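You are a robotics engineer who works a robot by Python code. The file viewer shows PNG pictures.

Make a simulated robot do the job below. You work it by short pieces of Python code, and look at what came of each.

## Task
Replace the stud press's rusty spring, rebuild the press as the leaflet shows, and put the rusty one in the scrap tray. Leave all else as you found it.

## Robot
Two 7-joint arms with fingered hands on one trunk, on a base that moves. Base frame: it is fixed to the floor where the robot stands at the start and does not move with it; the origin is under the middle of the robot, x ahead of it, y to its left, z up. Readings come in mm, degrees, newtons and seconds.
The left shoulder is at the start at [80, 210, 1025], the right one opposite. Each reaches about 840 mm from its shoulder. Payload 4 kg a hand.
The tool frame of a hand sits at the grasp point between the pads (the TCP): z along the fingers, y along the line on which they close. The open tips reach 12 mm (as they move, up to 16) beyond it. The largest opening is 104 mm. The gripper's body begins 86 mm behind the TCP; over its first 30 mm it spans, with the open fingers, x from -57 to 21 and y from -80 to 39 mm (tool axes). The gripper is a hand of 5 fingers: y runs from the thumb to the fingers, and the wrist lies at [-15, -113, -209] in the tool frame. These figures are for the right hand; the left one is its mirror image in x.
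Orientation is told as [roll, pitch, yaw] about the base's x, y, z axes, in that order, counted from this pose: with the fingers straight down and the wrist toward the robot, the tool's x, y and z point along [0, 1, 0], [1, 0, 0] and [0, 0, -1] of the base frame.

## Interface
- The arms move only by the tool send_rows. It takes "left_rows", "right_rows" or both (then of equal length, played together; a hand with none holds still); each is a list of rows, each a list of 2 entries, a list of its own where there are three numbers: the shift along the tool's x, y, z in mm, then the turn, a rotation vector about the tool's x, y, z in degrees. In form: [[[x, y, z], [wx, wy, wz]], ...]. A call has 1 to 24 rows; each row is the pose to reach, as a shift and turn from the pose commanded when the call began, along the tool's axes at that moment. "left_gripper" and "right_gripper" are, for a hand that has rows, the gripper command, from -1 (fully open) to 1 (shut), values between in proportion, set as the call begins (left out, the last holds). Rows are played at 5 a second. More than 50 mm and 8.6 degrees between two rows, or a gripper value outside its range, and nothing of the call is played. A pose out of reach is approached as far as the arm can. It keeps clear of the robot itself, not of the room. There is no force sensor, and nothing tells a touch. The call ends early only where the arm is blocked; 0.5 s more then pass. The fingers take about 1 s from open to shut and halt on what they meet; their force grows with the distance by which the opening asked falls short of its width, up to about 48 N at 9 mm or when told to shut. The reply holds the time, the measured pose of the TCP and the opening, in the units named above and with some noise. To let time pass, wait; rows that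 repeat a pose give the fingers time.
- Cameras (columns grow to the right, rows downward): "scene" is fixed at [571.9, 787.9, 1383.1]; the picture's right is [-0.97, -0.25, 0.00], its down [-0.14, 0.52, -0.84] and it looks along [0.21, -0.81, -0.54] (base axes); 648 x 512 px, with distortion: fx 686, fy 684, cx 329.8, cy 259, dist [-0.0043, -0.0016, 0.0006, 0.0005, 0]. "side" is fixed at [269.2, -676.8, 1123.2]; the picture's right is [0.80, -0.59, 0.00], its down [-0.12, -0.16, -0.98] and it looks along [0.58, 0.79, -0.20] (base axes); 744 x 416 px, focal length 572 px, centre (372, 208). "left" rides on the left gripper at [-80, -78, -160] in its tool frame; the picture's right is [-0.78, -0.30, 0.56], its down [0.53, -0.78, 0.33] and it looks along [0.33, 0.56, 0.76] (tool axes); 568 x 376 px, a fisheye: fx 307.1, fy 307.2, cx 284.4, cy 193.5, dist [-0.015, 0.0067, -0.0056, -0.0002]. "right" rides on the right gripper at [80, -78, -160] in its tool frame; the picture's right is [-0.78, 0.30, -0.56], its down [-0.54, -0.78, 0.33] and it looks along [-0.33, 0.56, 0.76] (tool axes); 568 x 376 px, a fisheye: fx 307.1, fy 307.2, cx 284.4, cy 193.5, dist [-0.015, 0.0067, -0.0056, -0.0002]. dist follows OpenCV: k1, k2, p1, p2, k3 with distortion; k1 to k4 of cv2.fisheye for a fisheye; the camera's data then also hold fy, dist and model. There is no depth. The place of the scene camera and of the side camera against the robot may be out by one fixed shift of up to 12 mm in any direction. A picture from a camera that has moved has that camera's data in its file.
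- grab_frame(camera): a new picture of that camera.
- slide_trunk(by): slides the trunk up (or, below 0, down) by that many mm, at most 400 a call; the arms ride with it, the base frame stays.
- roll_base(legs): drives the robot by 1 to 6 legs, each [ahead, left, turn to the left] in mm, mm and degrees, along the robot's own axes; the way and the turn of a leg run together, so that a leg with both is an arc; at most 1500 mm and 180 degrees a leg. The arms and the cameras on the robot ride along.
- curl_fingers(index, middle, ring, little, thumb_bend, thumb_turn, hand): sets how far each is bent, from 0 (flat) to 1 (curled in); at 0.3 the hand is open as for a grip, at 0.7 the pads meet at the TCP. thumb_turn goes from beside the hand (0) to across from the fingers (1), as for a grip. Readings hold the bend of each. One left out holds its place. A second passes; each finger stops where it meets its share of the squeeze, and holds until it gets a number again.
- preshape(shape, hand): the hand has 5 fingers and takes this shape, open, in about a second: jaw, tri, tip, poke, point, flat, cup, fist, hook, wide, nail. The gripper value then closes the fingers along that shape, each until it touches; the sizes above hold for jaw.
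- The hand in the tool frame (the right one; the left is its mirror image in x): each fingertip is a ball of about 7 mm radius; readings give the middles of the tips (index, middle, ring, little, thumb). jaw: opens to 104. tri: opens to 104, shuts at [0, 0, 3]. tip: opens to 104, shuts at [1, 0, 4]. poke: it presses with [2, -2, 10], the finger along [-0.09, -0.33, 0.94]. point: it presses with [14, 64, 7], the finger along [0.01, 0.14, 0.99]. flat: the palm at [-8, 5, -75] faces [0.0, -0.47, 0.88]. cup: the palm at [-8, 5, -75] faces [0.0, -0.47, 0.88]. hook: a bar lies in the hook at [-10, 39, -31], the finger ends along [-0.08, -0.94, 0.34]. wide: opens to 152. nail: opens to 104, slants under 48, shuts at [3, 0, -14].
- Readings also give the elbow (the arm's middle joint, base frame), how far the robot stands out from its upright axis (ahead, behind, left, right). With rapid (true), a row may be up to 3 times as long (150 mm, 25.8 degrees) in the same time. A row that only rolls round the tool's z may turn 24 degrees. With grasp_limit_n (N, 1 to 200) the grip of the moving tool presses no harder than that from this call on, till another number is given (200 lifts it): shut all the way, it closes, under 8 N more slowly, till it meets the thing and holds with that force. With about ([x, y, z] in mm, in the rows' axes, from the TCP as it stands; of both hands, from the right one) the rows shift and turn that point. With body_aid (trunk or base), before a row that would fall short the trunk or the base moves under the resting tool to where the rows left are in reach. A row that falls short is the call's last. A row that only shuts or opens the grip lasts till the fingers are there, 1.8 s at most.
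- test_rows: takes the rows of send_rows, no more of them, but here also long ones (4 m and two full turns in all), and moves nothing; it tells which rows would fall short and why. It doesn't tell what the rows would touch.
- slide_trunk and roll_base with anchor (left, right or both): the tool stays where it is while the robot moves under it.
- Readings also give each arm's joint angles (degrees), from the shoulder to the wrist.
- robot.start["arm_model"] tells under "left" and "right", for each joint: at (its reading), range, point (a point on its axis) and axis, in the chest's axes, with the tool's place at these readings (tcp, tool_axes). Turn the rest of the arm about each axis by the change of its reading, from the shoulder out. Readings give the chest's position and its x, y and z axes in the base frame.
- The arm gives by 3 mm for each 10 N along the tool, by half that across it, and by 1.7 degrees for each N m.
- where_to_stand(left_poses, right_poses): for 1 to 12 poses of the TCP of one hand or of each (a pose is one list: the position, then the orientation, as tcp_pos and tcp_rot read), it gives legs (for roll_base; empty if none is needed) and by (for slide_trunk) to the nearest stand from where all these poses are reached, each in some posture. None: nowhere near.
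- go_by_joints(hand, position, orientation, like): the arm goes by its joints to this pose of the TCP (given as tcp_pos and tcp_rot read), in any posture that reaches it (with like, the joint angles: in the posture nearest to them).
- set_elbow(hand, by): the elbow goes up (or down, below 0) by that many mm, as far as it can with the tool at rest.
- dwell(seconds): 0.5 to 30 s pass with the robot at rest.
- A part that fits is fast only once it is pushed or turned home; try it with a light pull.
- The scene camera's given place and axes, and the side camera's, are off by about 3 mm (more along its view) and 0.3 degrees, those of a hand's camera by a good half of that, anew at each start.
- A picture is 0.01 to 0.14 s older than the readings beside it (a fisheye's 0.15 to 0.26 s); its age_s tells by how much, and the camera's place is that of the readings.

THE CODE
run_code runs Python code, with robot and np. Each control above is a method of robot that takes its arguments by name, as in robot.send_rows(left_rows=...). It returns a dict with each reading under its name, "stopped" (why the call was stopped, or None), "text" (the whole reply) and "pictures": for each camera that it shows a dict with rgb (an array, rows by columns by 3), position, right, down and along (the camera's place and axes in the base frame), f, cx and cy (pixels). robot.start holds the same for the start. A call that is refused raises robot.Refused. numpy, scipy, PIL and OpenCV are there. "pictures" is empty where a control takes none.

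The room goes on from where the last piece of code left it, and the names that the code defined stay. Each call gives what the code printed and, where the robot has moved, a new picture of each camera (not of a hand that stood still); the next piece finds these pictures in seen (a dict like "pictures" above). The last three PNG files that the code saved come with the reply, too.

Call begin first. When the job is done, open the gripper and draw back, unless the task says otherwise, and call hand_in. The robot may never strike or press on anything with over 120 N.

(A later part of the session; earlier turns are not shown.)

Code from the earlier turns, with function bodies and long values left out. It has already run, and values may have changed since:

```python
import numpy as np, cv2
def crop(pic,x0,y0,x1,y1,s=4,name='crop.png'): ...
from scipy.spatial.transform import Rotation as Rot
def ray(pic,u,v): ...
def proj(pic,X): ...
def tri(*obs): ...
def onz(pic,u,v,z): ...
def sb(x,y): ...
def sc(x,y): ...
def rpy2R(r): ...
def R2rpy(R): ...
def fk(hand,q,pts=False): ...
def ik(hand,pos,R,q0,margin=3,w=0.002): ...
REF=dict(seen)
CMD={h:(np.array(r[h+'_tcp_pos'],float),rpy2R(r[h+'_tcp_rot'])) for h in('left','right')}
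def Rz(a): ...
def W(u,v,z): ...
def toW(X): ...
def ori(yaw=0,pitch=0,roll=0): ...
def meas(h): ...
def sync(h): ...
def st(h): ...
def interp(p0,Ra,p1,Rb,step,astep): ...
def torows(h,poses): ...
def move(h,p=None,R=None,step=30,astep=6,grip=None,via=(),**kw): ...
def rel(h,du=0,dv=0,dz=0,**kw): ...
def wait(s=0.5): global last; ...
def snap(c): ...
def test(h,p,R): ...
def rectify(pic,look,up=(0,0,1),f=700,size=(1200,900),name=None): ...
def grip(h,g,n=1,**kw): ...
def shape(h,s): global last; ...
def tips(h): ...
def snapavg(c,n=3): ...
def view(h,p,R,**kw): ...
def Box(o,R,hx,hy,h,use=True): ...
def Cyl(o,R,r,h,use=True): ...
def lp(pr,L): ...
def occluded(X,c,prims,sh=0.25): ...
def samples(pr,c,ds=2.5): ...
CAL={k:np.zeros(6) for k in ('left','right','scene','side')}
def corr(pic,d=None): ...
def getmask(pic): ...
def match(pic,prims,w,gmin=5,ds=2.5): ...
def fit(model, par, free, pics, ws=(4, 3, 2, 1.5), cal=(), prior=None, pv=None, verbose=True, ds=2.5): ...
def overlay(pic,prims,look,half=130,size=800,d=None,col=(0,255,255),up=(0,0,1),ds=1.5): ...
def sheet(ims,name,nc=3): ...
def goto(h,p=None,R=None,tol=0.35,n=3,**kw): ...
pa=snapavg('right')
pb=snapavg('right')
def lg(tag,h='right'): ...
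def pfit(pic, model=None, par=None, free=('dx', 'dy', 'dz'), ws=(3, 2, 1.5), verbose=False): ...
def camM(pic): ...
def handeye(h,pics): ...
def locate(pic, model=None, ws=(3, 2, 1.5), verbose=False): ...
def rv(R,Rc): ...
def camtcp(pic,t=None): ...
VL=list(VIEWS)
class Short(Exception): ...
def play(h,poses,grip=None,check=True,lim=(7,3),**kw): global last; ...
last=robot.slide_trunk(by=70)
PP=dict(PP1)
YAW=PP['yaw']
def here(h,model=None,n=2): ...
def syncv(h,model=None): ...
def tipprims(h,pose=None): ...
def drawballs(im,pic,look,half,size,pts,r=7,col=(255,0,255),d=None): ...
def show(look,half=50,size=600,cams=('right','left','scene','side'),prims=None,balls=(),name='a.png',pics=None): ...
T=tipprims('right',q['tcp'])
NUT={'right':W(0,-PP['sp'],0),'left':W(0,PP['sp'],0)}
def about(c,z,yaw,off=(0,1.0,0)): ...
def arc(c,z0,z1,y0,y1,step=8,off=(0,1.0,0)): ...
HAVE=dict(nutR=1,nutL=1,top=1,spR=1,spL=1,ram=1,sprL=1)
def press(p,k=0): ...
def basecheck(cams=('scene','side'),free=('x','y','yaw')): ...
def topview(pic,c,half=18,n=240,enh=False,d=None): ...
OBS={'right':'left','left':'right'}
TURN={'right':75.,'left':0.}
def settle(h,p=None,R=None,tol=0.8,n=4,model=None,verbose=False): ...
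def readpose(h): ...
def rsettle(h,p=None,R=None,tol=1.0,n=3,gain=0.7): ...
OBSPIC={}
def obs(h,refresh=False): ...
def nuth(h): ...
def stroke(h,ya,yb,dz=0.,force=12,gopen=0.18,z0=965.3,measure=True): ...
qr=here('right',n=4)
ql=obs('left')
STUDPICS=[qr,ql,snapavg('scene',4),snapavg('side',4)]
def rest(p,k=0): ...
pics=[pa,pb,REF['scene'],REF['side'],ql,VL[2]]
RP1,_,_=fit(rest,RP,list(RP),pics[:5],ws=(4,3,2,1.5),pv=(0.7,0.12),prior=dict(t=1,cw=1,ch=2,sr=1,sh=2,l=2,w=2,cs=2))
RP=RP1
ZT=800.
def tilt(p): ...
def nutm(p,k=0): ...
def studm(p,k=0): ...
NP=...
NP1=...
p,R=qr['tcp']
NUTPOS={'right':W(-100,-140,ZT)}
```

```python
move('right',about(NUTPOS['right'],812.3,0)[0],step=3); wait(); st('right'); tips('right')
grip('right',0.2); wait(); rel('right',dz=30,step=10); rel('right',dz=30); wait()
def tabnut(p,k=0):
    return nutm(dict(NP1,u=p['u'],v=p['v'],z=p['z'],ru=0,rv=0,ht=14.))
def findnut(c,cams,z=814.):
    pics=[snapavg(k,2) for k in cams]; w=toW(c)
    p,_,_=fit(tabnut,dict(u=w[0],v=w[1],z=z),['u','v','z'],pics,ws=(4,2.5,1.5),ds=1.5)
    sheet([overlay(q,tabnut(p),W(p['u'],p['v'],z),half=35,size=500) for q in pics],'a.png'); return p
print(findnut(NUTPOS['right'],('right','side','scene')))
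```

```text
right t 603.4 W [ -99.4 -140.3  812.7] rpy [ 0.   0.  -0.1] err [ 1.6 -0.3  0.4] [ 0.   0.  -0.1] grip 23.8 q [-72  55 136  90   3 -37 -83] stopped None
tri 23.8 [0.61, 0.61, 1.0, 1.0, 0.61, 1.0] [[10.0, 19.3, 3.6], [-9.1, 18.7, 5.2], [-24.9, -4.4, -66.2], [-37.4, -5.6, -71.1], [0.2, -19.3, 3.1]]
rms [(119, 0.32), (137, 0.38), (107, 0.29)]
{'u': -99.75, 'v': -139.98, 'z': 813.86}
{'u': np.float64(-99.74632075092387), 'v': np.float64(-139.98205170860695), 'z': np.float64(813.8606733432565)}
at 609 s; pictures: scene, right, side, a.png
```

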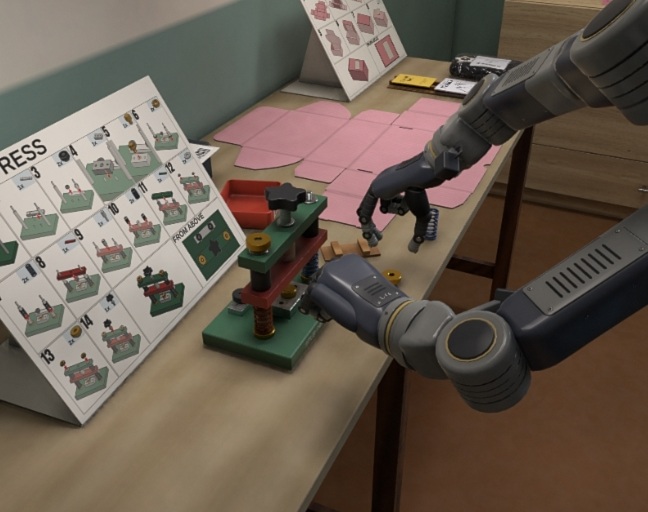

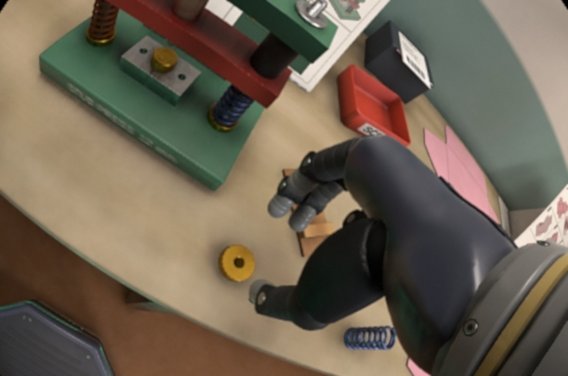

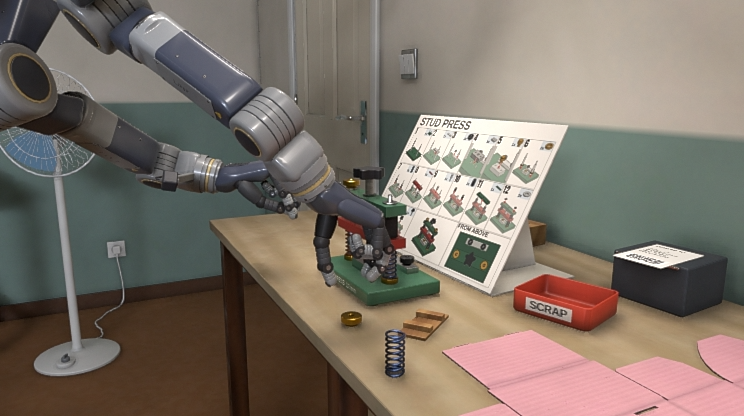

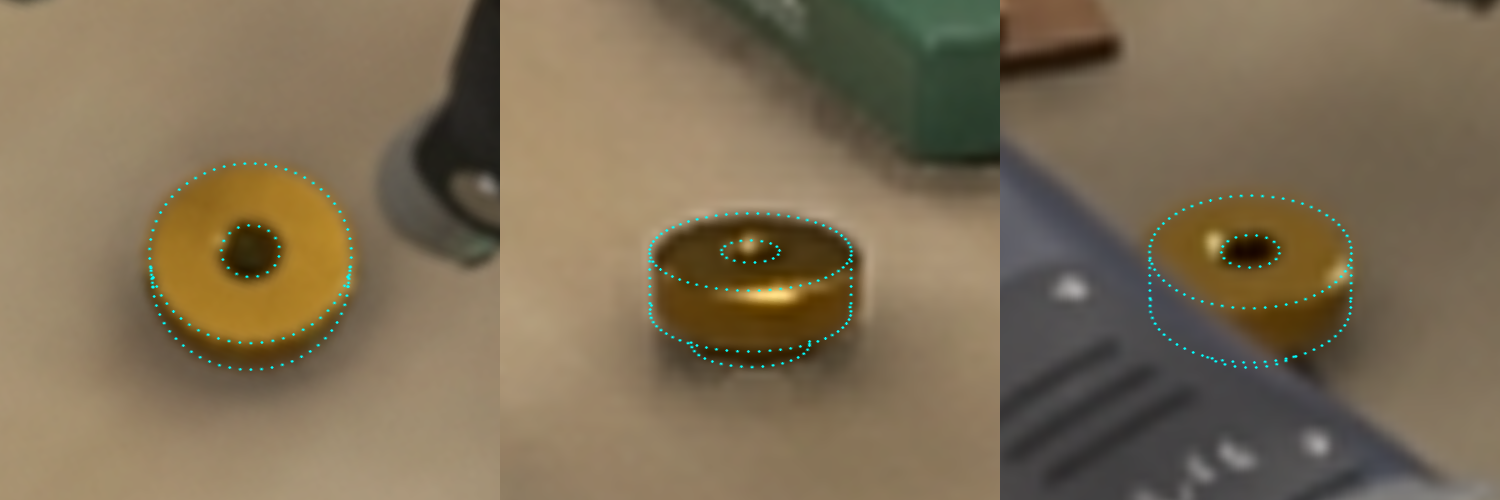

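```python
NUTPOS['right']=W(-99.75,-140,ZT)
sync('left')
move('left',W(-110,150,960),ori(-15,-25))
move('left',W(-40,130,1020),ori(0,0)); st('left'); print(last['left_elbow'])
grip('left',0.18)
move('right',W(-110,-140,930),ori(10,-15))
move('right',W(-100,-100,915),ori(25,-42)); st('right'); print(last['right_elbow'])
move('left',about(NUT['left'],1010,0)[0]); print(rsettle('left')); st('left'); tips('left')
```

```text
Traceback (most recent call last):
  File "code34", line 5, in <module>
    move('left',W(-40,130,1020),ori(0,0)); st('left'); print(last['left_elbow'])
    ~~~~^^^^^^^^^^^^^^^^^^^^^^^^^^^^^^^^^
  File "code7", line 39, in move
    return play(h,poses,grip,**kw)
  File "code20", line 10, in play
    if not tx.startswith('every row is in reach'): raise Short(tx)
                                                   ^^^^^^^^^^^^^^^
Short: left hand would fall short: row 1, 2, 3, 4, 5 (row 1: the arm would meet the other arm; short by 5.0 mm and 1.0 degrees; another posture of the arm reaches the last pose; with body_aid the robot looks for a place from which the rows are in reach)
left fingertips at the last pose, as now bent (base frame): [[792.0, 195.0, 1019.0], [795.0, 212.0, 1020.0], [792.0, 229.0, 1086.0], [793.0, 240.0, 1091.0], [796.0, 202.0, 1022.0]]
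at 612 s; pictures: scene, left, side
```

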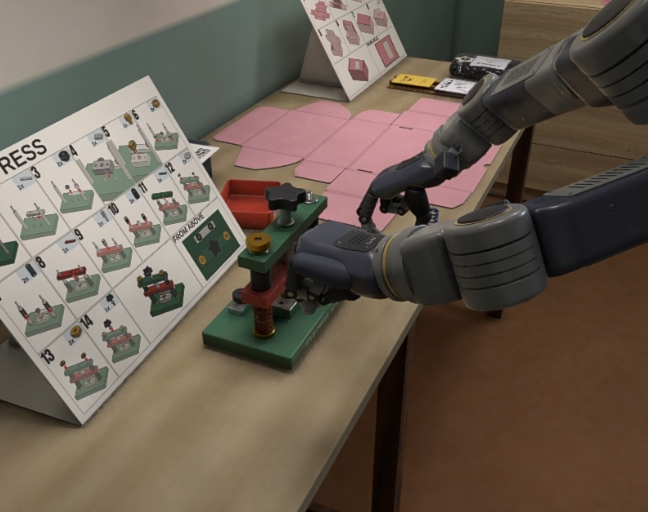

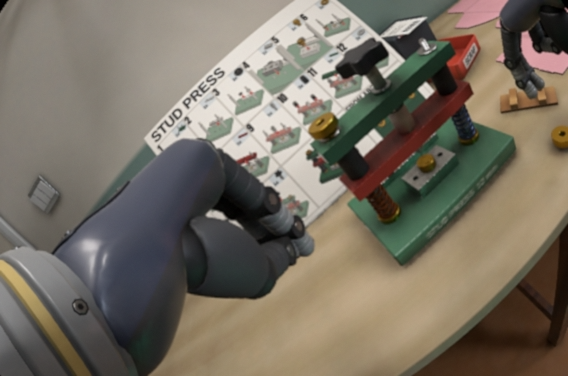

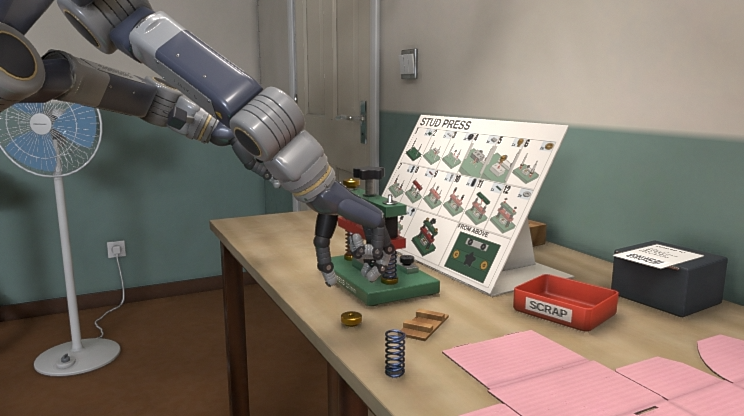

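```python
def chest(p,R):
    A=np.array(last['chest axes']).T; return A.T@(np.array(p)-np.array(last['chest position'])),A.T@R
def unchest(p): return np.array(last['chest axes']).T@p+np.array(last['chest position'])
def ikw(h,p,R,q0):
    pc,Rc=chest(p,R); q,e=ik(h,pc,Rc,np.array(q0,float)); return q,e,unchest(fk(h,q,True)[2][3])
st('left'); print(last['left_elbow'],last['right_elbow'])
for h,s in (('left',1),('right',-1)):
    for q0 in ([52,76,-27,95,54,-100,11],[60,70,-80,100,60,-70,10],[30,80,-80,100,40,-80,40]):
        q=q0
        for yaw in (0,-40*s,45*s):
            q2,e,el=ikw(h,W(0,70*s,966),ori(yaw),q); print(h,yaw,q2.round(),round(e,1),toW(el).round())
            if yaw==0: q=q2
    print()
```

```text
left t 612.1 W [-110.   148.9  960. ] rpy [  0.1 -25.2 -14.8] err [-0.  -1.1  0. ] [ 0.  -0.2  0.2] grip 0.1 q [ 75 -44 -35 116  40 -56 -86] stopped None
[312.6, 154.5, 1143.2] [458.5, 187.2, 1229.0]
left 0 [ 25.  31. -66.  92.   3. -77.  44.] 0.0 [-313.  292. 1087.]
left -40 [ 36.  36. -68.  88.  38. -64.  -6.] 0.0 [-312.  328. 1102.]
left 45 [   2.   38.  -55.   78.   -7. -102.   89.] 0.0 [-263.  237. 1105.]
left 0 [ 32.  47. -87.  92.  15. -74.  61.] 0.0 [-263.  344. 1143.]
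left -40 [ 41.  53. -90.  88.  48. -52.   9.] 0.0 [-269.  386. 1171.]
left 45 [   8.   45.  -69.   78.    4. -102.   97.] 0.0 [-236.  260. 1131.]
left 0 [ 32.  53. -93.  92.  19. -72.  67.] 0.0 [-245.  356. 1169.]
left -40 [ 40.  61. -98.  88.  52. -46.  16.] 0.0 [-250.  398. 1206.]
left 45 [   8.   45.  -69.   78.    5. -102.   98.] 0.0 [-235.  261. 1132.]

right 0 [ 27.  30. -66.  93.   3. -77.  43.] 0.0 [-315. -289. 1085.]
right 40 [ 38.  35. -68.  89.  37. -65.  -7.] 0.0 [-313. -325. 1099.]
right -45 [   4.   37.  -56.   79.   -7. -103.   89.] 0.0 [-264. -236. 1103.]
right 0 [ 34.  46. -87.  93.  15. -74.  60.] 0.0 [-265. -343. 1140.]
right 40 [ 43.  53. -91.  89.  48. -52.   9.] 0.0 [-270. -385. 1169.]
right -45 [   6.   39.  -61.   79.   -4. -103.   92.] 0.0 [-254. -245. 1111.]
right 0 [ 33.  53. -93.  93.  19. -72.  67.] 0.0 [-245. -356. 1168.]
right 40 [ 42.  61. -98.  89.  52. -46.  16.] 0.0 [-250. -399. 1206.]
right -45 [  11.   46.  -72.   79.    7. -103.   99.] 0.0 [-230. -264. 1135.]
at 612 s; pictures: none, as the robot has not moved
```

```python
def joints(h,p,R,like):
    global last
    q,e,el=ikw(h,p,R,like); print('plan',q.round(),round(e,1),toW(el).round())
    last=robot.go_by_joints(hand=h,position=[float(x) for x in p],orientation=[float(x) for x in R2rpy(R)],like=[float(x) for x in q])
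    wait(); CMD[h]=(np.array(p,float),R); st(h); print('elbow',toW(last[h+'_elbow']).round())
    if np.linalg.norm(meas(h)[0]-p)>5: sync(h); raise Short(last['text'][:300])
move('right',W(-100,-160,960),ori(0))
move('right',W(-80,-330,1130),ori(-10)); st('right'); print(toW(last['right_elbow']))
move('left',W(-130,330,1000),ori(-15,-15)); st('left')
move('left',W(-80,330,1130),ori(0,0)); st('left'); print(toW(last['left_elbow']))
```

```text
right t 618.4 W [ -80.9 -331.1 1129.9] rpy [ 0.2  0.  -9.6] err [-0.9 -1.1 -0.1] [ 0.2 -0.   0.4] grip 42.3 q [-33  88  90 120 -51 -83 -79] stopped None
[-192.54  -25.94 1335.9 ]
left t 620.9 W [-130.8  329.  1000.5] rpy [  0.  -15.1 -15.1] err [-0.8 -1.   0.5] [-0.  -0.1 -0.1] grip 0.1 q [ 85  -6 -34 115  44 -86 -61] stopped None
left t 622.5 W [ -81.1  328.5 1131.3] rpy [0.1 0.  0.2] err [-1.1 -1.5  1.3] [0.1 0.  0.2] grip 0.1 q [  62   37  -41  119   36 -104    3] stopped None
[-371.56  369.29 1099.5 ]
at 623 s; pictures: scene, right, left, side
```

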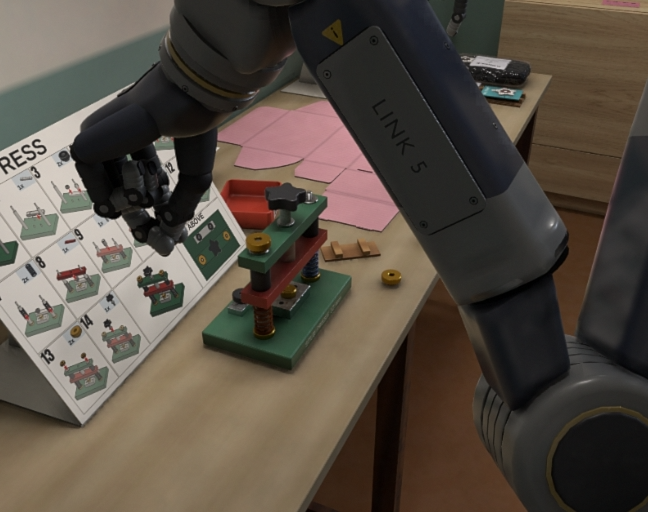

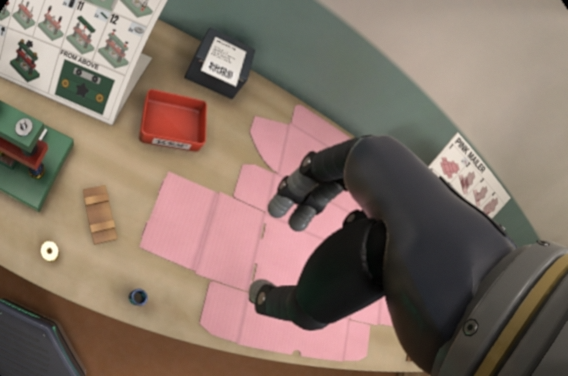

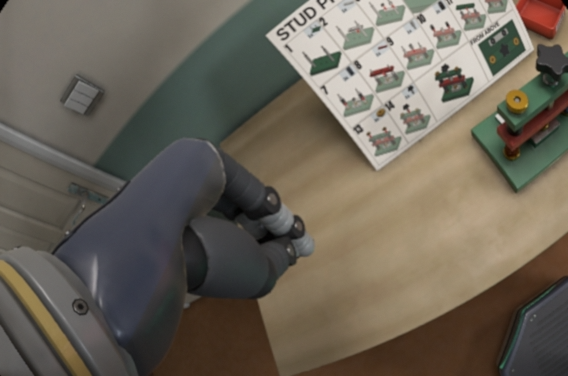

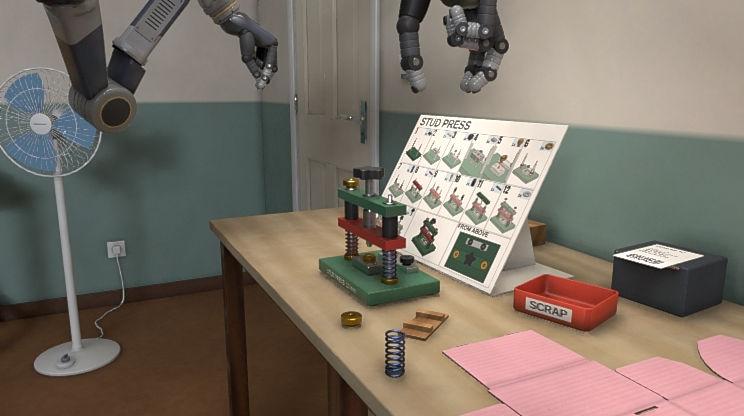

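```python
joints('right',W(-80,-330,1130),ori(0),[70,60,-70,119,55,-90,15])
```

```text
plan [ 79.  50. -62. 118.  49. -92.  14.] 0.0 [-408. -431. 1146.]
right t 631.2 W [ -79.9 -331.2 1130.3] rpy [-0.3  0.1 -0. ] err [ 0.1 -1.2  0.3] [-0.3  0.1 -0. ] grip 42.3 q [ 78  48 -60 118  47 -94  12] stopped None
elbow [-405. -422. 1140.]
at 631 s; pictures: scene, right, side
```

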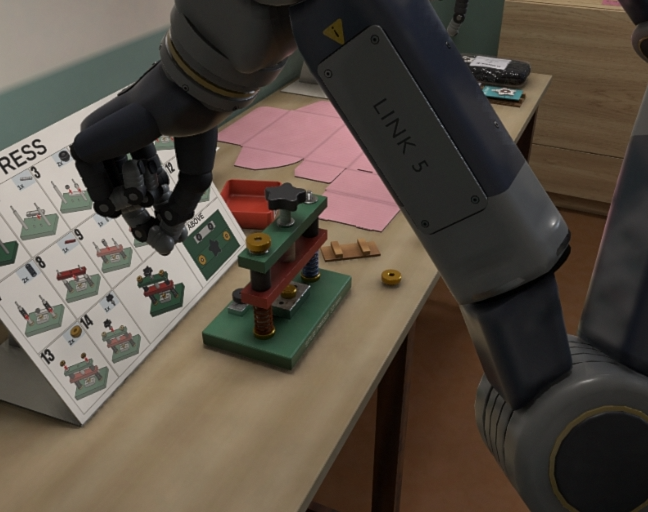

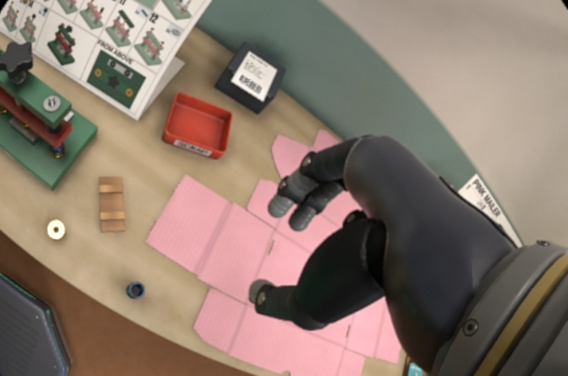

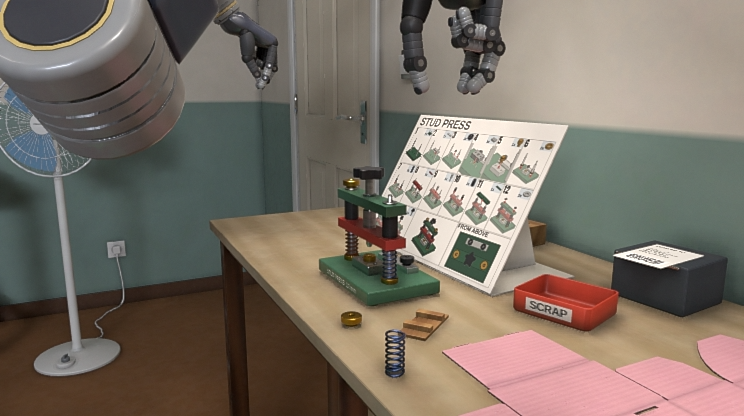

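```python
move('right',W(-110,-180,980),ori(10,-15)); st('right')
move('right',W(-100,-105,925),ori(25,-38)); st('right'); print(toW(last['right_elbow']))
grip('left',0.18)
move('left',about(NUT['left'],1020,0)[0],ori(0),via=[(W(-30,120,1060),None)]); print(rsettle('left')); st('left'); tips('left'); print(toW(last['left_elbow']))
move('left',about(NUT['left'],966,0)[0],step=10); print(rsettle('left')); st('left')
qo=obs('right',True); print(OBSPIC['right']['d']-CAL['right'])
q=here('left'); print(q['shift'])
T=tipprims('left',readpose('left'))
show(W(0,70,965),half=50,size=700,balls=[T[0],T[1],T[4]],pics=dict(right=qo))
```

```text
right t 636.1 W [-107.7 -181.8  981.8] rpy [ -0.1 -14.8  10. ] err [ 2.3 -1.8  1.8] [-0.1  0.2 -0.1] grip 42.3 q [ 107   41 -132  122    1  -46   36] stopped None
Traceback (most recent call last):
  File "code38", line 3, in <module>
    move('right',W(-100,-105,925),ori(25,-38)); st('right'); print(toW(last['right_elbow']))
    ~~~~^^^^^^^^^^^^^^^^^^^^^^^^^^^^^^^^^^^^^^
  File "code7", line 39, in move
    return play(h,poses,grip,**kw)
  File "code20", line 10, in play
    if not tx.startswith('every row is in reach'): raise Short(tx)
                                                   ^^^^^^^^^^^^^^^
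Short: right hand would fall short: row 4, 5 (row 4: joint 1, 3 at its end (1 is at the shoulder); short by 8.0 mm and 2.0 degrees; another posture of the arm reaches the last pose; with body_aid the robot looks for a place from which the rows are in reach)
right fingertips at the last pose, as now bent (base frame): [[718.0, -3.0, 939.0], [721.0, -20.0, 939.0], [665.0, -53.0, 964.0], [664.0, -65.0, 968.0], [676.0, -24.0, 905.0]]
at 636 s; pictures: scene, right, side
```

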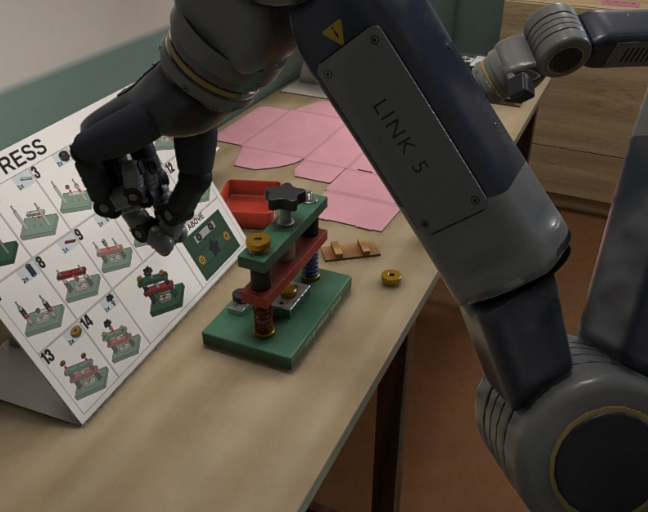

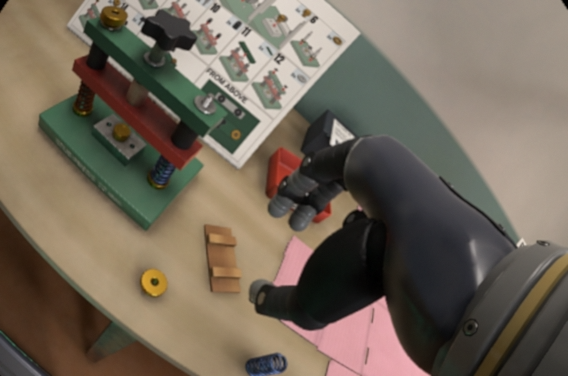

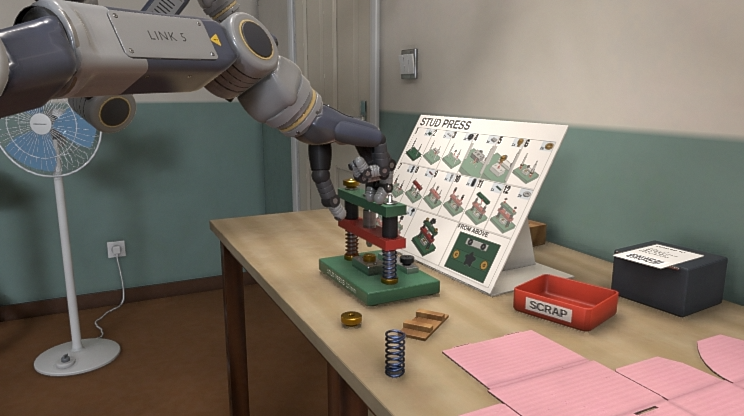

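```python
move('right',W(-95,-140,935),ori(40,-27)); st('right'); print(toW(last['right_elbow']))
grip('left',0.18)
move('left',about(NUT['left'],1020,0)[0],ori(0),via=[(W(-30,120,1060),None)]); print(rsettle('left')); st('left'); tips('left'); print(toW(last['left_elbow']))
move('left',about(NUT['left'],966,0)[0],step=10); print(rsettle('left')); st('left')
qo=obs('right',True); print(OBSPIC['right']['d']-CAL['right'])
q=here('left'); print(q['shift'])
T=tipprims('left',readpose('left'))
show(W(0,70,965),half=50,size=700,balls=[T[0],T[1],T[4]],pics=dict(right=qo))
```

```text
right t 640.1 W [ -95.8 -138.5  935.1] rpy [ -0.2 -26.9  40.2] err [-0.8  1.5  0.1] [-0.2 -0.   0.1] grip 42.3 q [  89   56 -134  102    3    0   39] stopped None
[-442.39 -463.85 1192.1 ]
[-0.15  0.43  0.32]
left t 646.0 W [  -1.8   70.9 1020.5] rpy [ 0.1 -0.1 -0.4] err [-0.8  0.7  0.5] [ 0.1 -0.1 -0.4] grip 41.9 q [ 21  34 -58  98   6 -86  41] stopped None
tri 41.9 [0.54, 0.54, 0.95, 0.96, 0.54, 1.0] [[-9.4, 28.5, 4.3], [8.9, 27.9, 4.4], [25.2, -6.6, -56.2], [36.4, -8.2, -62.2], [-0.1, -28.9, 2.6]]
[-294.27  287.18 1093.6 ]
[-1.01  0.45 -1.26]
left t 650.1 W [ -2.4  70.2 965.6] rpy [0.1 0.  0.2] err [-1.4  0.  -0.4] [0.1 0.  0.2] grip 41.9 q [ 24  28 -62  93   1 -77  42] stopped None
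[-0.49  1.02 -0.4   0.13  0.11  0.12]
[-1.25  0.16  0.07]
at 650 s; pictures: scene, right, left, side, a.png
```

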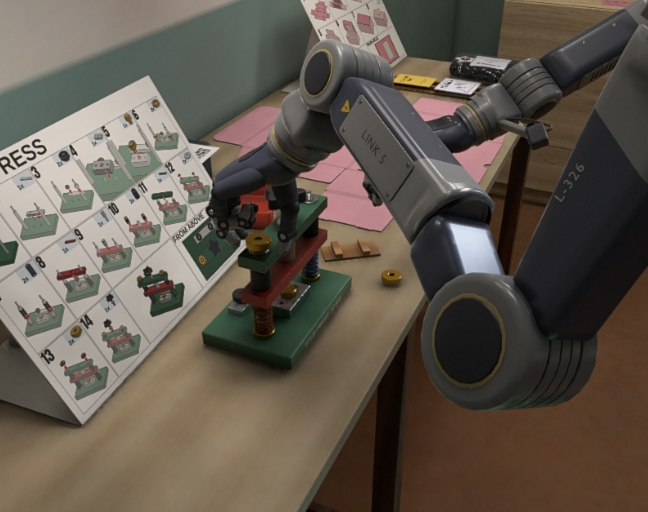

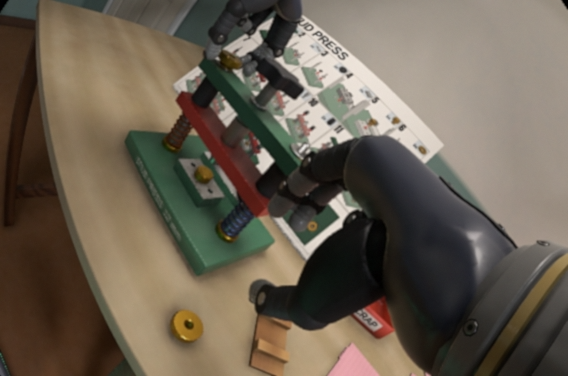

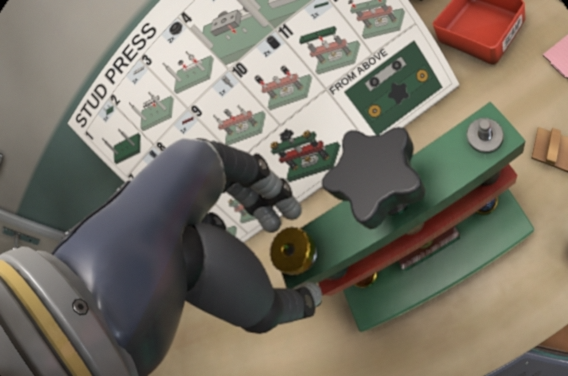

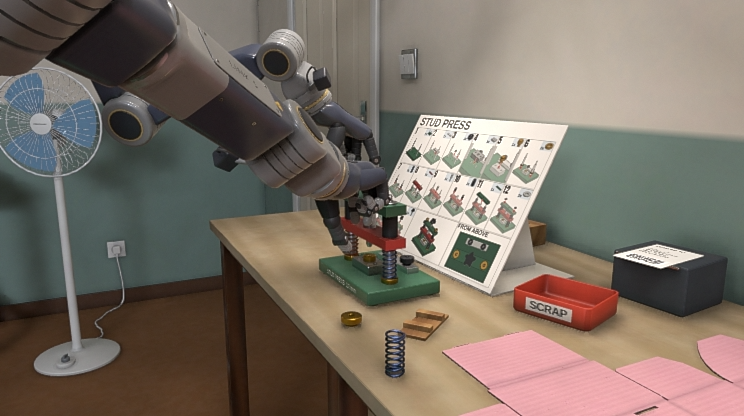

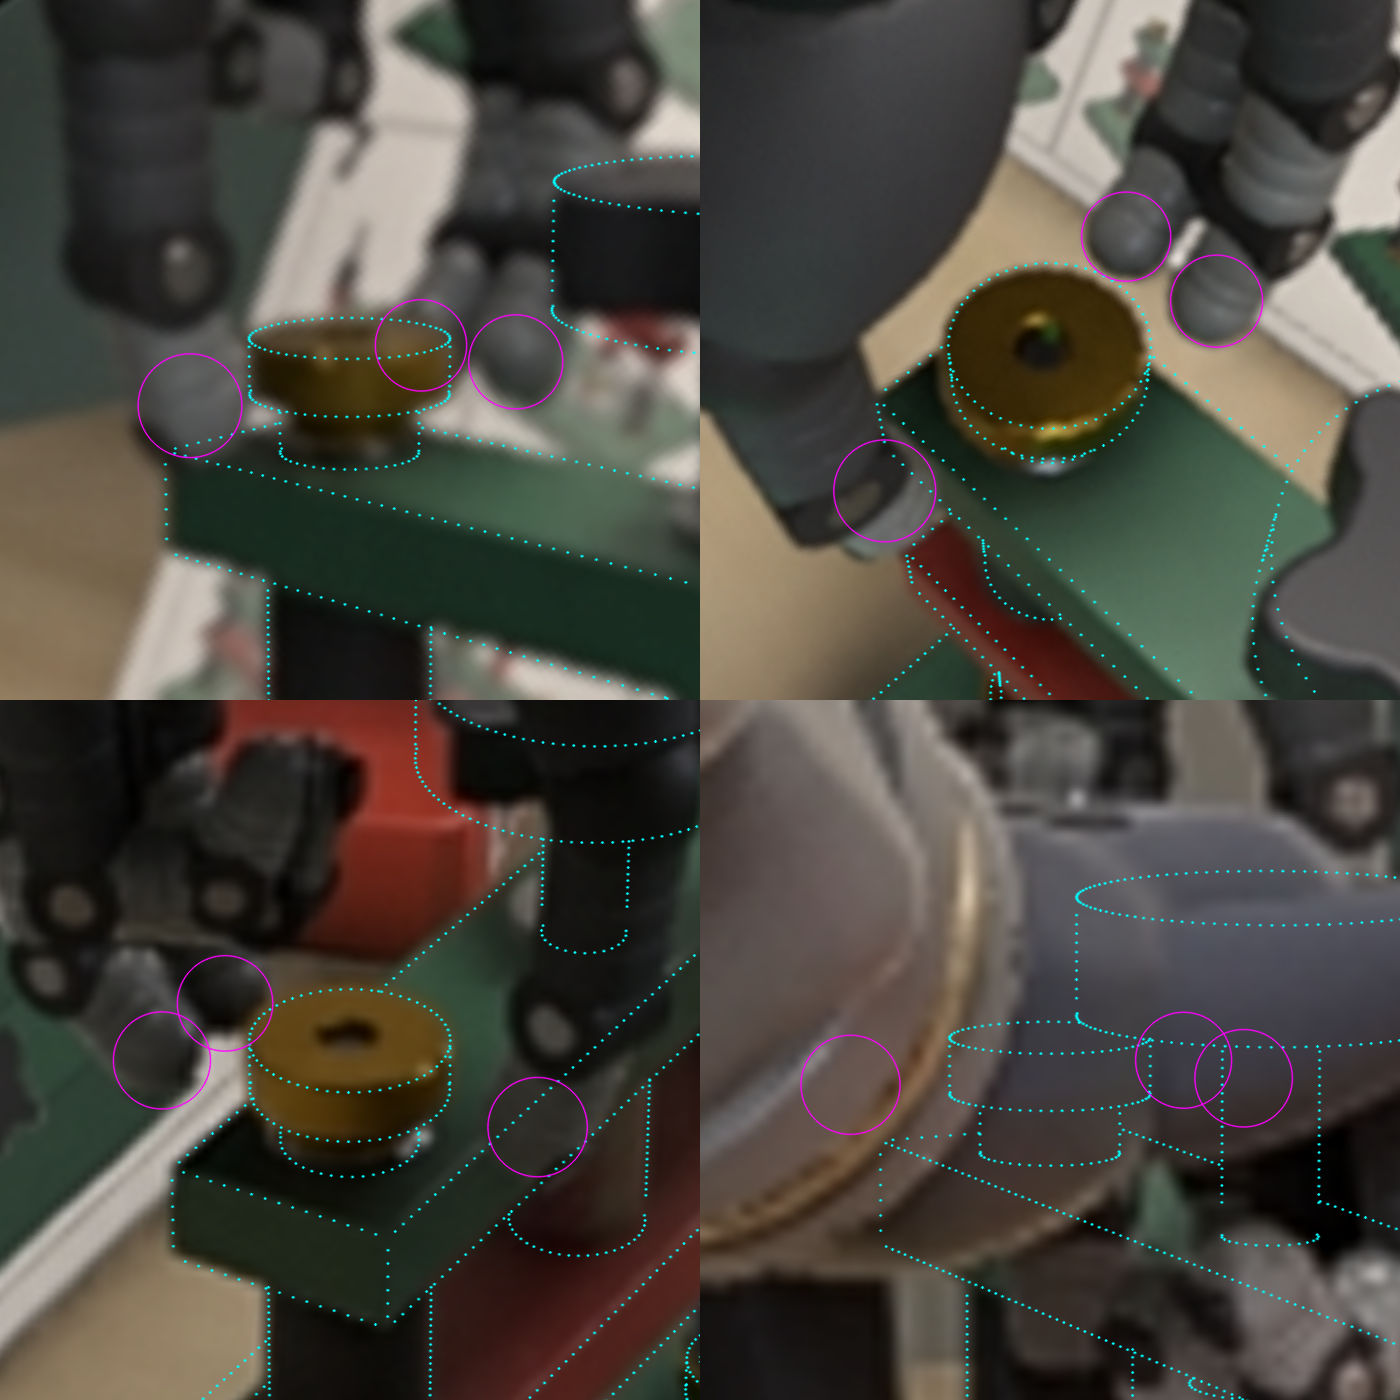

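```python
NCAM={'right':('side',),'left':('scene',)}
def nuth(h):
    n='dnR' if h=='right' else 'dnL'
    pics=[obs(OBS[h])]+[snapavg(c,2) for c in NCAM[h]]
    def m(p,k): return [(a,o,R,s,u and abs(s[0]-PP['rn'])<1e-6) for a,o,R,s,u in press(p)]
    p,_,_=fit(m,PP,[n],pics,ws=(2.5,1.5),verbose=False,ds=2); PP[n]=p[n]; return p[n]
YM={'right':40,'left':-15}
def stroke(h,ya,yb,dz=0.,force=12,gopen=0.18,z0=965.3):
    n='dnR' if h=='right' else 'dnL'; z=z0+PP[n]
    y0=R2rpy(Rz(-YAW)@CMD[h][1])[2]
    play(h,arc(NUT[h],z,z,y0,ya,step=8)); e0=rsettle(h)
    grip(h,1,grasp_limit_n=force); w0=last[h+'_grip_width']
    play(h,arc(NUT[h],z,z+dz,ya,yb,step=6)); w1=last[h+'_grip_width']; e1=toW(meas(h)[0])-toW(CMD[h][0]); a1=R2rpy(Rz(-YAW)@meas(h)[1])[2]-yb
    grip(h,gopen); TURN[h]+=yb-ya
    if abs(YM[h]-yb)>1: play(h,arc(NUT[h],z+dz,z+dz,yb,YM[h],step=8))
    wait(); d=nuth(h)
    print('turned',TURN[h],'rise %.2f'%d,'w',w0,w1,'err0',e0.round(1),'err1',e1.round(1),'lag %.1f'%a1)
    return d
play('left',arc(NUT['left'],965.3,965.3,0,-15)); wait(); print(nuth('left'))
HL=[PP['dnL']]
for i in range(3): HL.append(stroke('left',-38,42,dz=0.3,force=20 if i==0 else 12))
basecheck(('scene',))
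show(W(0,70,962),half=35,size=600,pics=dict(right=obs('right')),cams=('right','left','scene'))
```

```text
0.13315768965685654
turned 80.0 rise 0.29 w 23.2 23.4 err0 [-0.6  0.5 -0.5] err1 [-0.7  0.   0.2] lag 0.1
turned 160.0 rise 0.60 w 23.5 22.2 err0 [-0.3 -0.6  0.8] err1 [0.5 0.3 0.8] lag -0.3
turned 240.0 rise 0.79 w 24.6 22.6 err0 [-0.  -0.1  0.2] err1 [-1.   1.3  0.1] lag 0.2
press shift [ 0.63 -0.43] yaw 0.07 {}
at 686 s; pictures: scene, left, side, a.png
```

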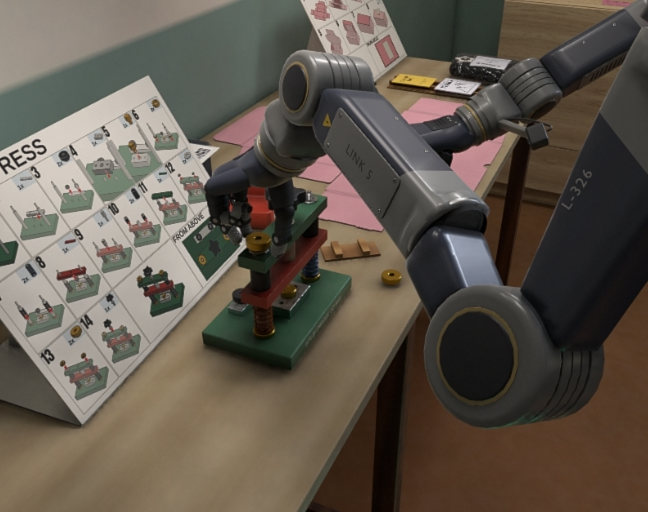

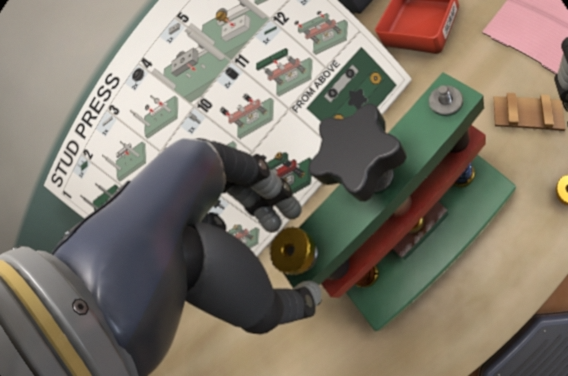

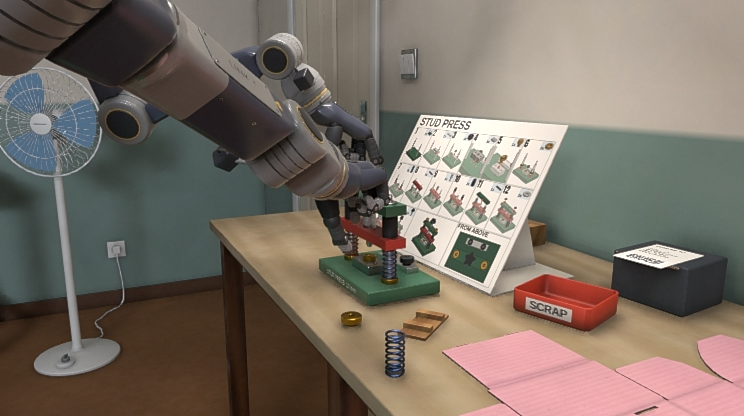

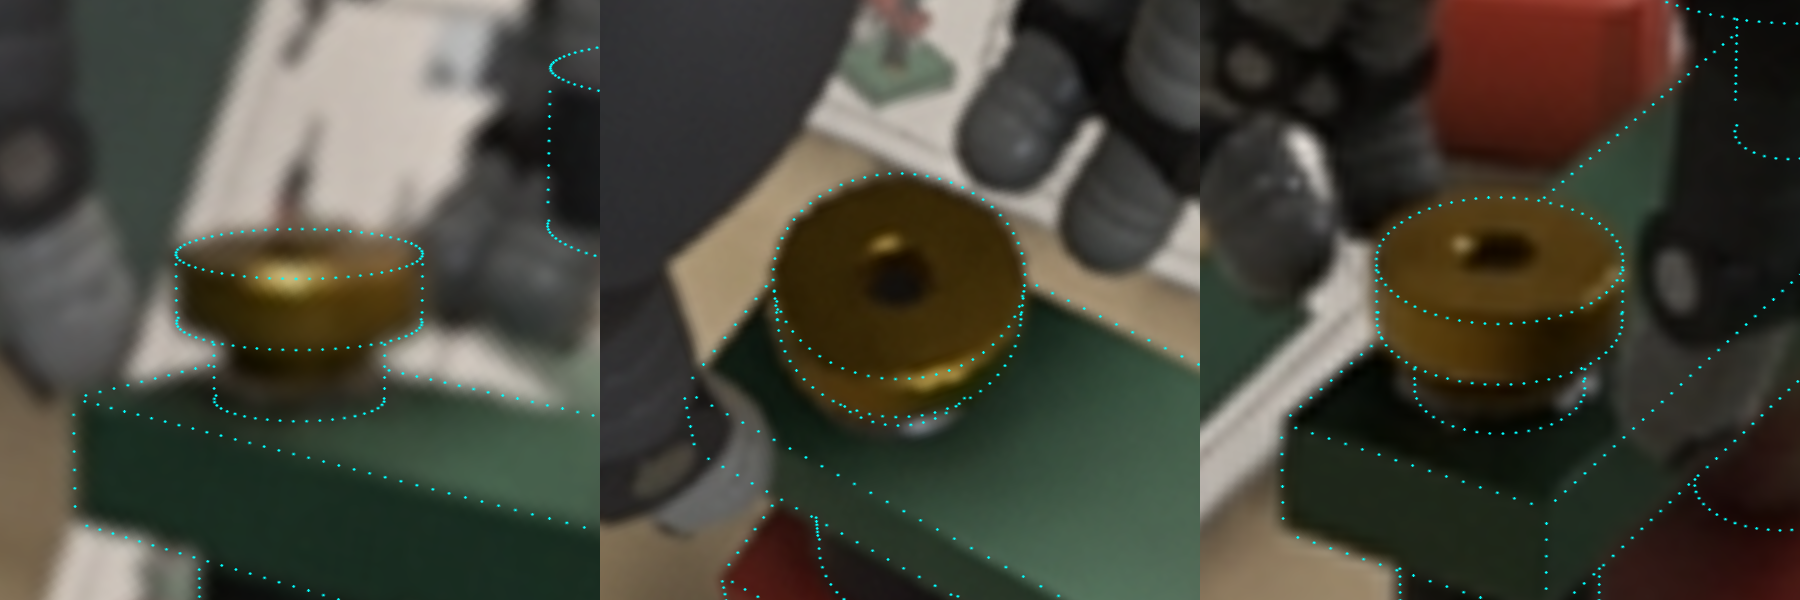

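```python
for i in range(20):
    HL.append(stroke('left',-38,42,dz=0.3))
    if HL[-1]-HL[-3]<0.15: break
basecheck(('scene',))
show(W(0,70,962),half=35,size=600,pics=dict(right=obs('right')),cams=('right','left','scene'))
```

```text
turned 320.0 rise 1.11 w 22.8 22.0 err0 [-0.6  0.4 -0.3] err1 [-0.9  0.2  0.4] lag -0.0
turned 400.0 rise 1.37 w 23.5 22.2 err0 [ 1.5 -1.2  0.2] err1 [ 2.2 -0.2  0.4] lag -0.4
turned 480.0 rise 1.65 w 24.4 22.2 err0 [ 0.2 -0.7  0.4] err1 [1.3 0.3 0.2] lag 0.6
turned 560.0 rise 1.95 w 25.0 24.2 err0 [0.5 0.3 1.2] err1 [ 0.6 -0.1 -0.2] lag 0.2
turned 640.0 rise 2.44 w 22.3 21.4 err0 [ 0.2 -1.1  1. ] err1 [ 1.2 -1.7  0.6] lag 0.2
turned 720.0 rise 2.52 w 21.9 21.2 err0 [-0.1 -0.1  0.8] err1 [ 0.2 -0.   0.5] lag 0.1
turned 800.0 rise 2.81 w 25.8 23.9 err0 [-0.2 -0.5  0.7] err1 [0.7 0.6 0.3] lag -0.0
turned 880.0 rise 3.08 w 24.4 22.8 err0 [0.5 0.2 0. ] err1 [ 0.3  0.7 -0.1] lag 0.5
turned 960.0 rise 3.23 w 26.1 23.8 err0 [-1.2  1.4  0.5] err1 [-1.1  0.7  0.2] lag 0.2
turned 1040.0 rise 3.79 w 23.4 24.6 err0 [0.2 0.9 0.1] err1 [-0.6  1.6  1.3] lag 0.3
turned 1120.0 rise 3.87 w 22.9 23.8 err0 [0.6 0.2 0.8] err1 [0.3 0.6 1. ] lag -0.1
turned 1200.0 rise 4.23 w 21.8 19.8 err0 [1.1 0.4 0.2] err1 [1.9 0.8 0.4] lag -0.1
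turned 1280.0 rise 4.54 w 24.4 22.2 err0 [-0.7  0.1  0.2] err1 [ 0.4 -0.4  1.9] lag -0.1
turned 1360.0 rise 4.68 w 24.0 23.3 err0 [-0.4 -0.3  0.6] err1 [ 1.2 -0.6  1. ] lag -0.2
turned 1440.0 rise 4.95 w 23.4 24.1 err0 [0.3 0.5 0.4] err1 [ 0.4  0.9 -0.4] lag -0.3
turned 1520.0 rise 4.99 w 21.7 21.3 err0 [ 0. -0.  0.] err1 [-0.4 -0.6 -0.5] lag 0.1
turned 1600.0 rise 5.06 w 20.5 20.5 err0 [-0.2  0.8 -0.4] err1 [ 1.8 -0.1  0.1] lag 0.3
press shift [ 0.58 -0.55] yaw 0.11 {}
at 890 s; pictures: scene, left, side, a.png
```

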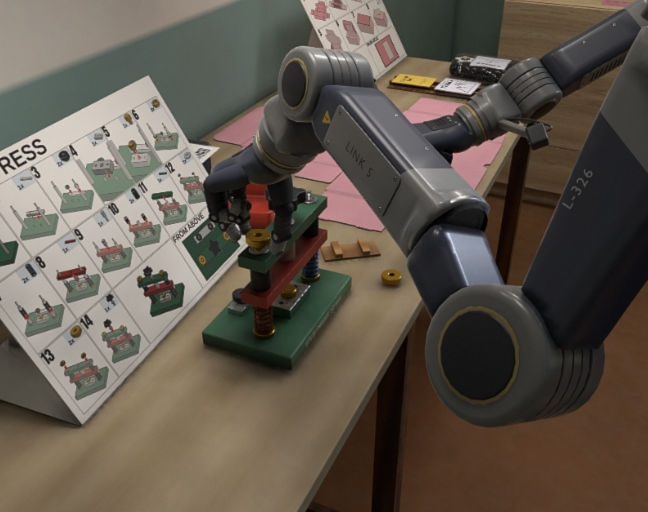

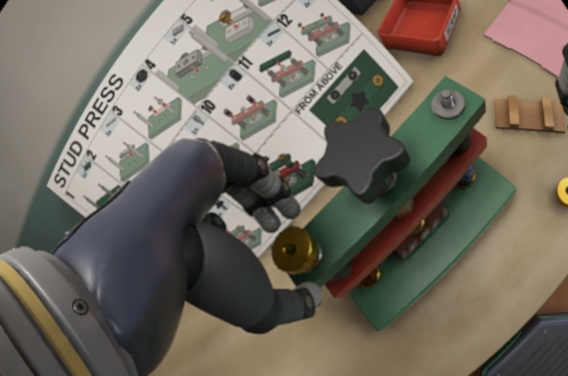

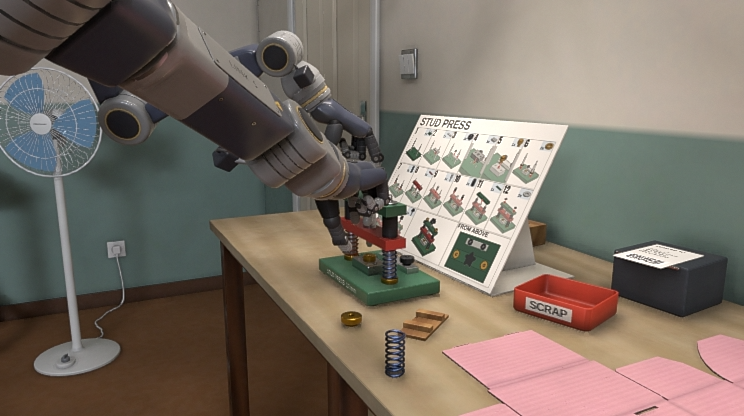

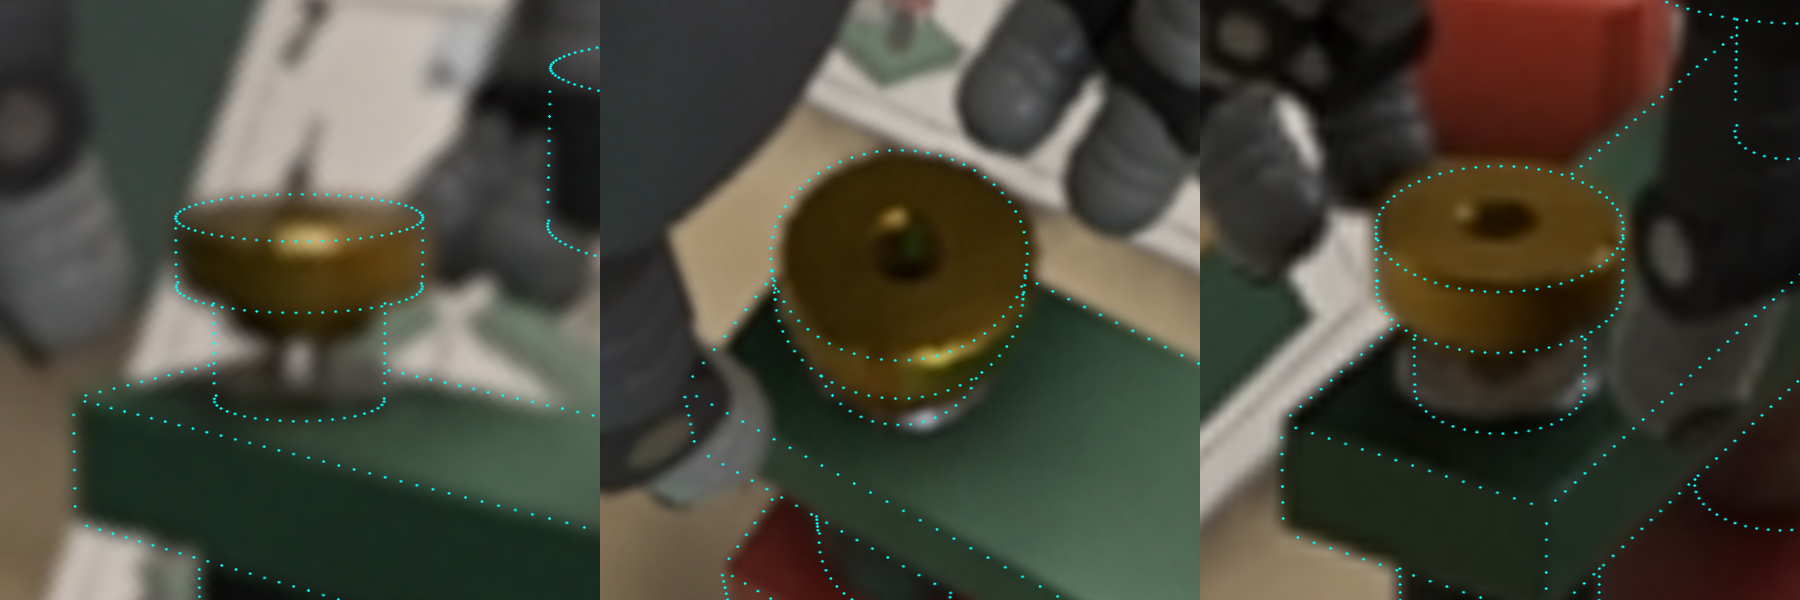

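```python
z=965.6+5
play('left',[about(NUT['left'],z,-15)]); print(rsettle('left'))
grip('left',1,grasp_limit_n=8); wait(); tips('left'); d0=nuth('left')
rel('left',dz=3,step=1.5); wait(); PP['dnL']+=2; d1=nuth('left'); print(d0,d1)
assert d1-d0>1.8
rel('left',dz=10,step=2); rel('left',dz=15,step=4); wait(); tips('left'); HAVE['nutL']=0
show(W(0,70,975),half=40,size=600,pics=dict(right=obs('right')),cams=('right','left','scene'),prims=[],name='b.png')
assert last['left_grip_width']>20
NUTPOS['left']=W(10,175,ZT)
move('left',about(NUTPOS['left'],1000,0)[0],ori(0),step=20)
move('left',about(NUTPOS['left'],825,0)[0],step=25); print(rsettle('left')); st('left'); tips('left')
move('left',about(NUTPOS['left'],812.3,0)[0],step=3); wait(); st('left')
grip('left',0.2); wait(); rel('left',dz=30,step=10); rel('left',dz=30); wait()
p=findnut(NUTPOS['left'],('left','scene')); NUTPOS['left']=W(p['u'],p['v'],ZT)
```

```text
[-0.95 -0.27  0.04]
tri 25.6 [0.61, 0.61, 1.0, 1.0, 0.6, 1.0] [[-8.7, 18.6, 4.4], [8.9, 18.6, 3.5], [24.9, -7.2, -62.3], [36.7, -7.6, -67.7], [-0.9, -20.0, 2.6]]
5.496883723313111 8.351826478975875
tri 26.5 [0.61, 0.61, 1.0, 1.0, 0.6, 1.0] [[-8.7, 18.6, 4.4], [8.9, 18.6, 3.5], [25.1, -5.3, -65.7], [36.6, -5.9, -70.2], [0.1, -20.0, 1.8]]
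[ 0.47 -0.19  0.42]
left t 903.9 W [  9.4 174.7 825.5] rpy [-0.2  0.2  0.3] err [ 0.4 -0.3  0.5] [-0.2  0.2  0.3] grip 25.6 q [ 44  17 -64  74   2 -47  23] stopped None
tri 25.6 [0.61, 0.61, 1.0, 1.0, 0.6, 1.0] [[-7.6, 19.1, 3.8], [8.3, 18.4, 3.8], [24.2, -3.9, -66.3], [36.7, -6.3, -71.0], [-0.2, -19.7, 3.0]]
left t 905.9 W [  6.5 174.9 813.5] rpy [ 0.1 -0.2  0.2] err [-2.5 -0.1  1.2] [ 0.1 -0.2  0.2] grip 25.6 q [ 43  16 -64  72   1 -44  24] stopped None
rms [(118, 0.31), (120, 0.22)]
{'u': 7.28, 'v': 175.97, 'z': 813.99}
at 910 s; pictures: scene, left, side, b.png, a.png
```

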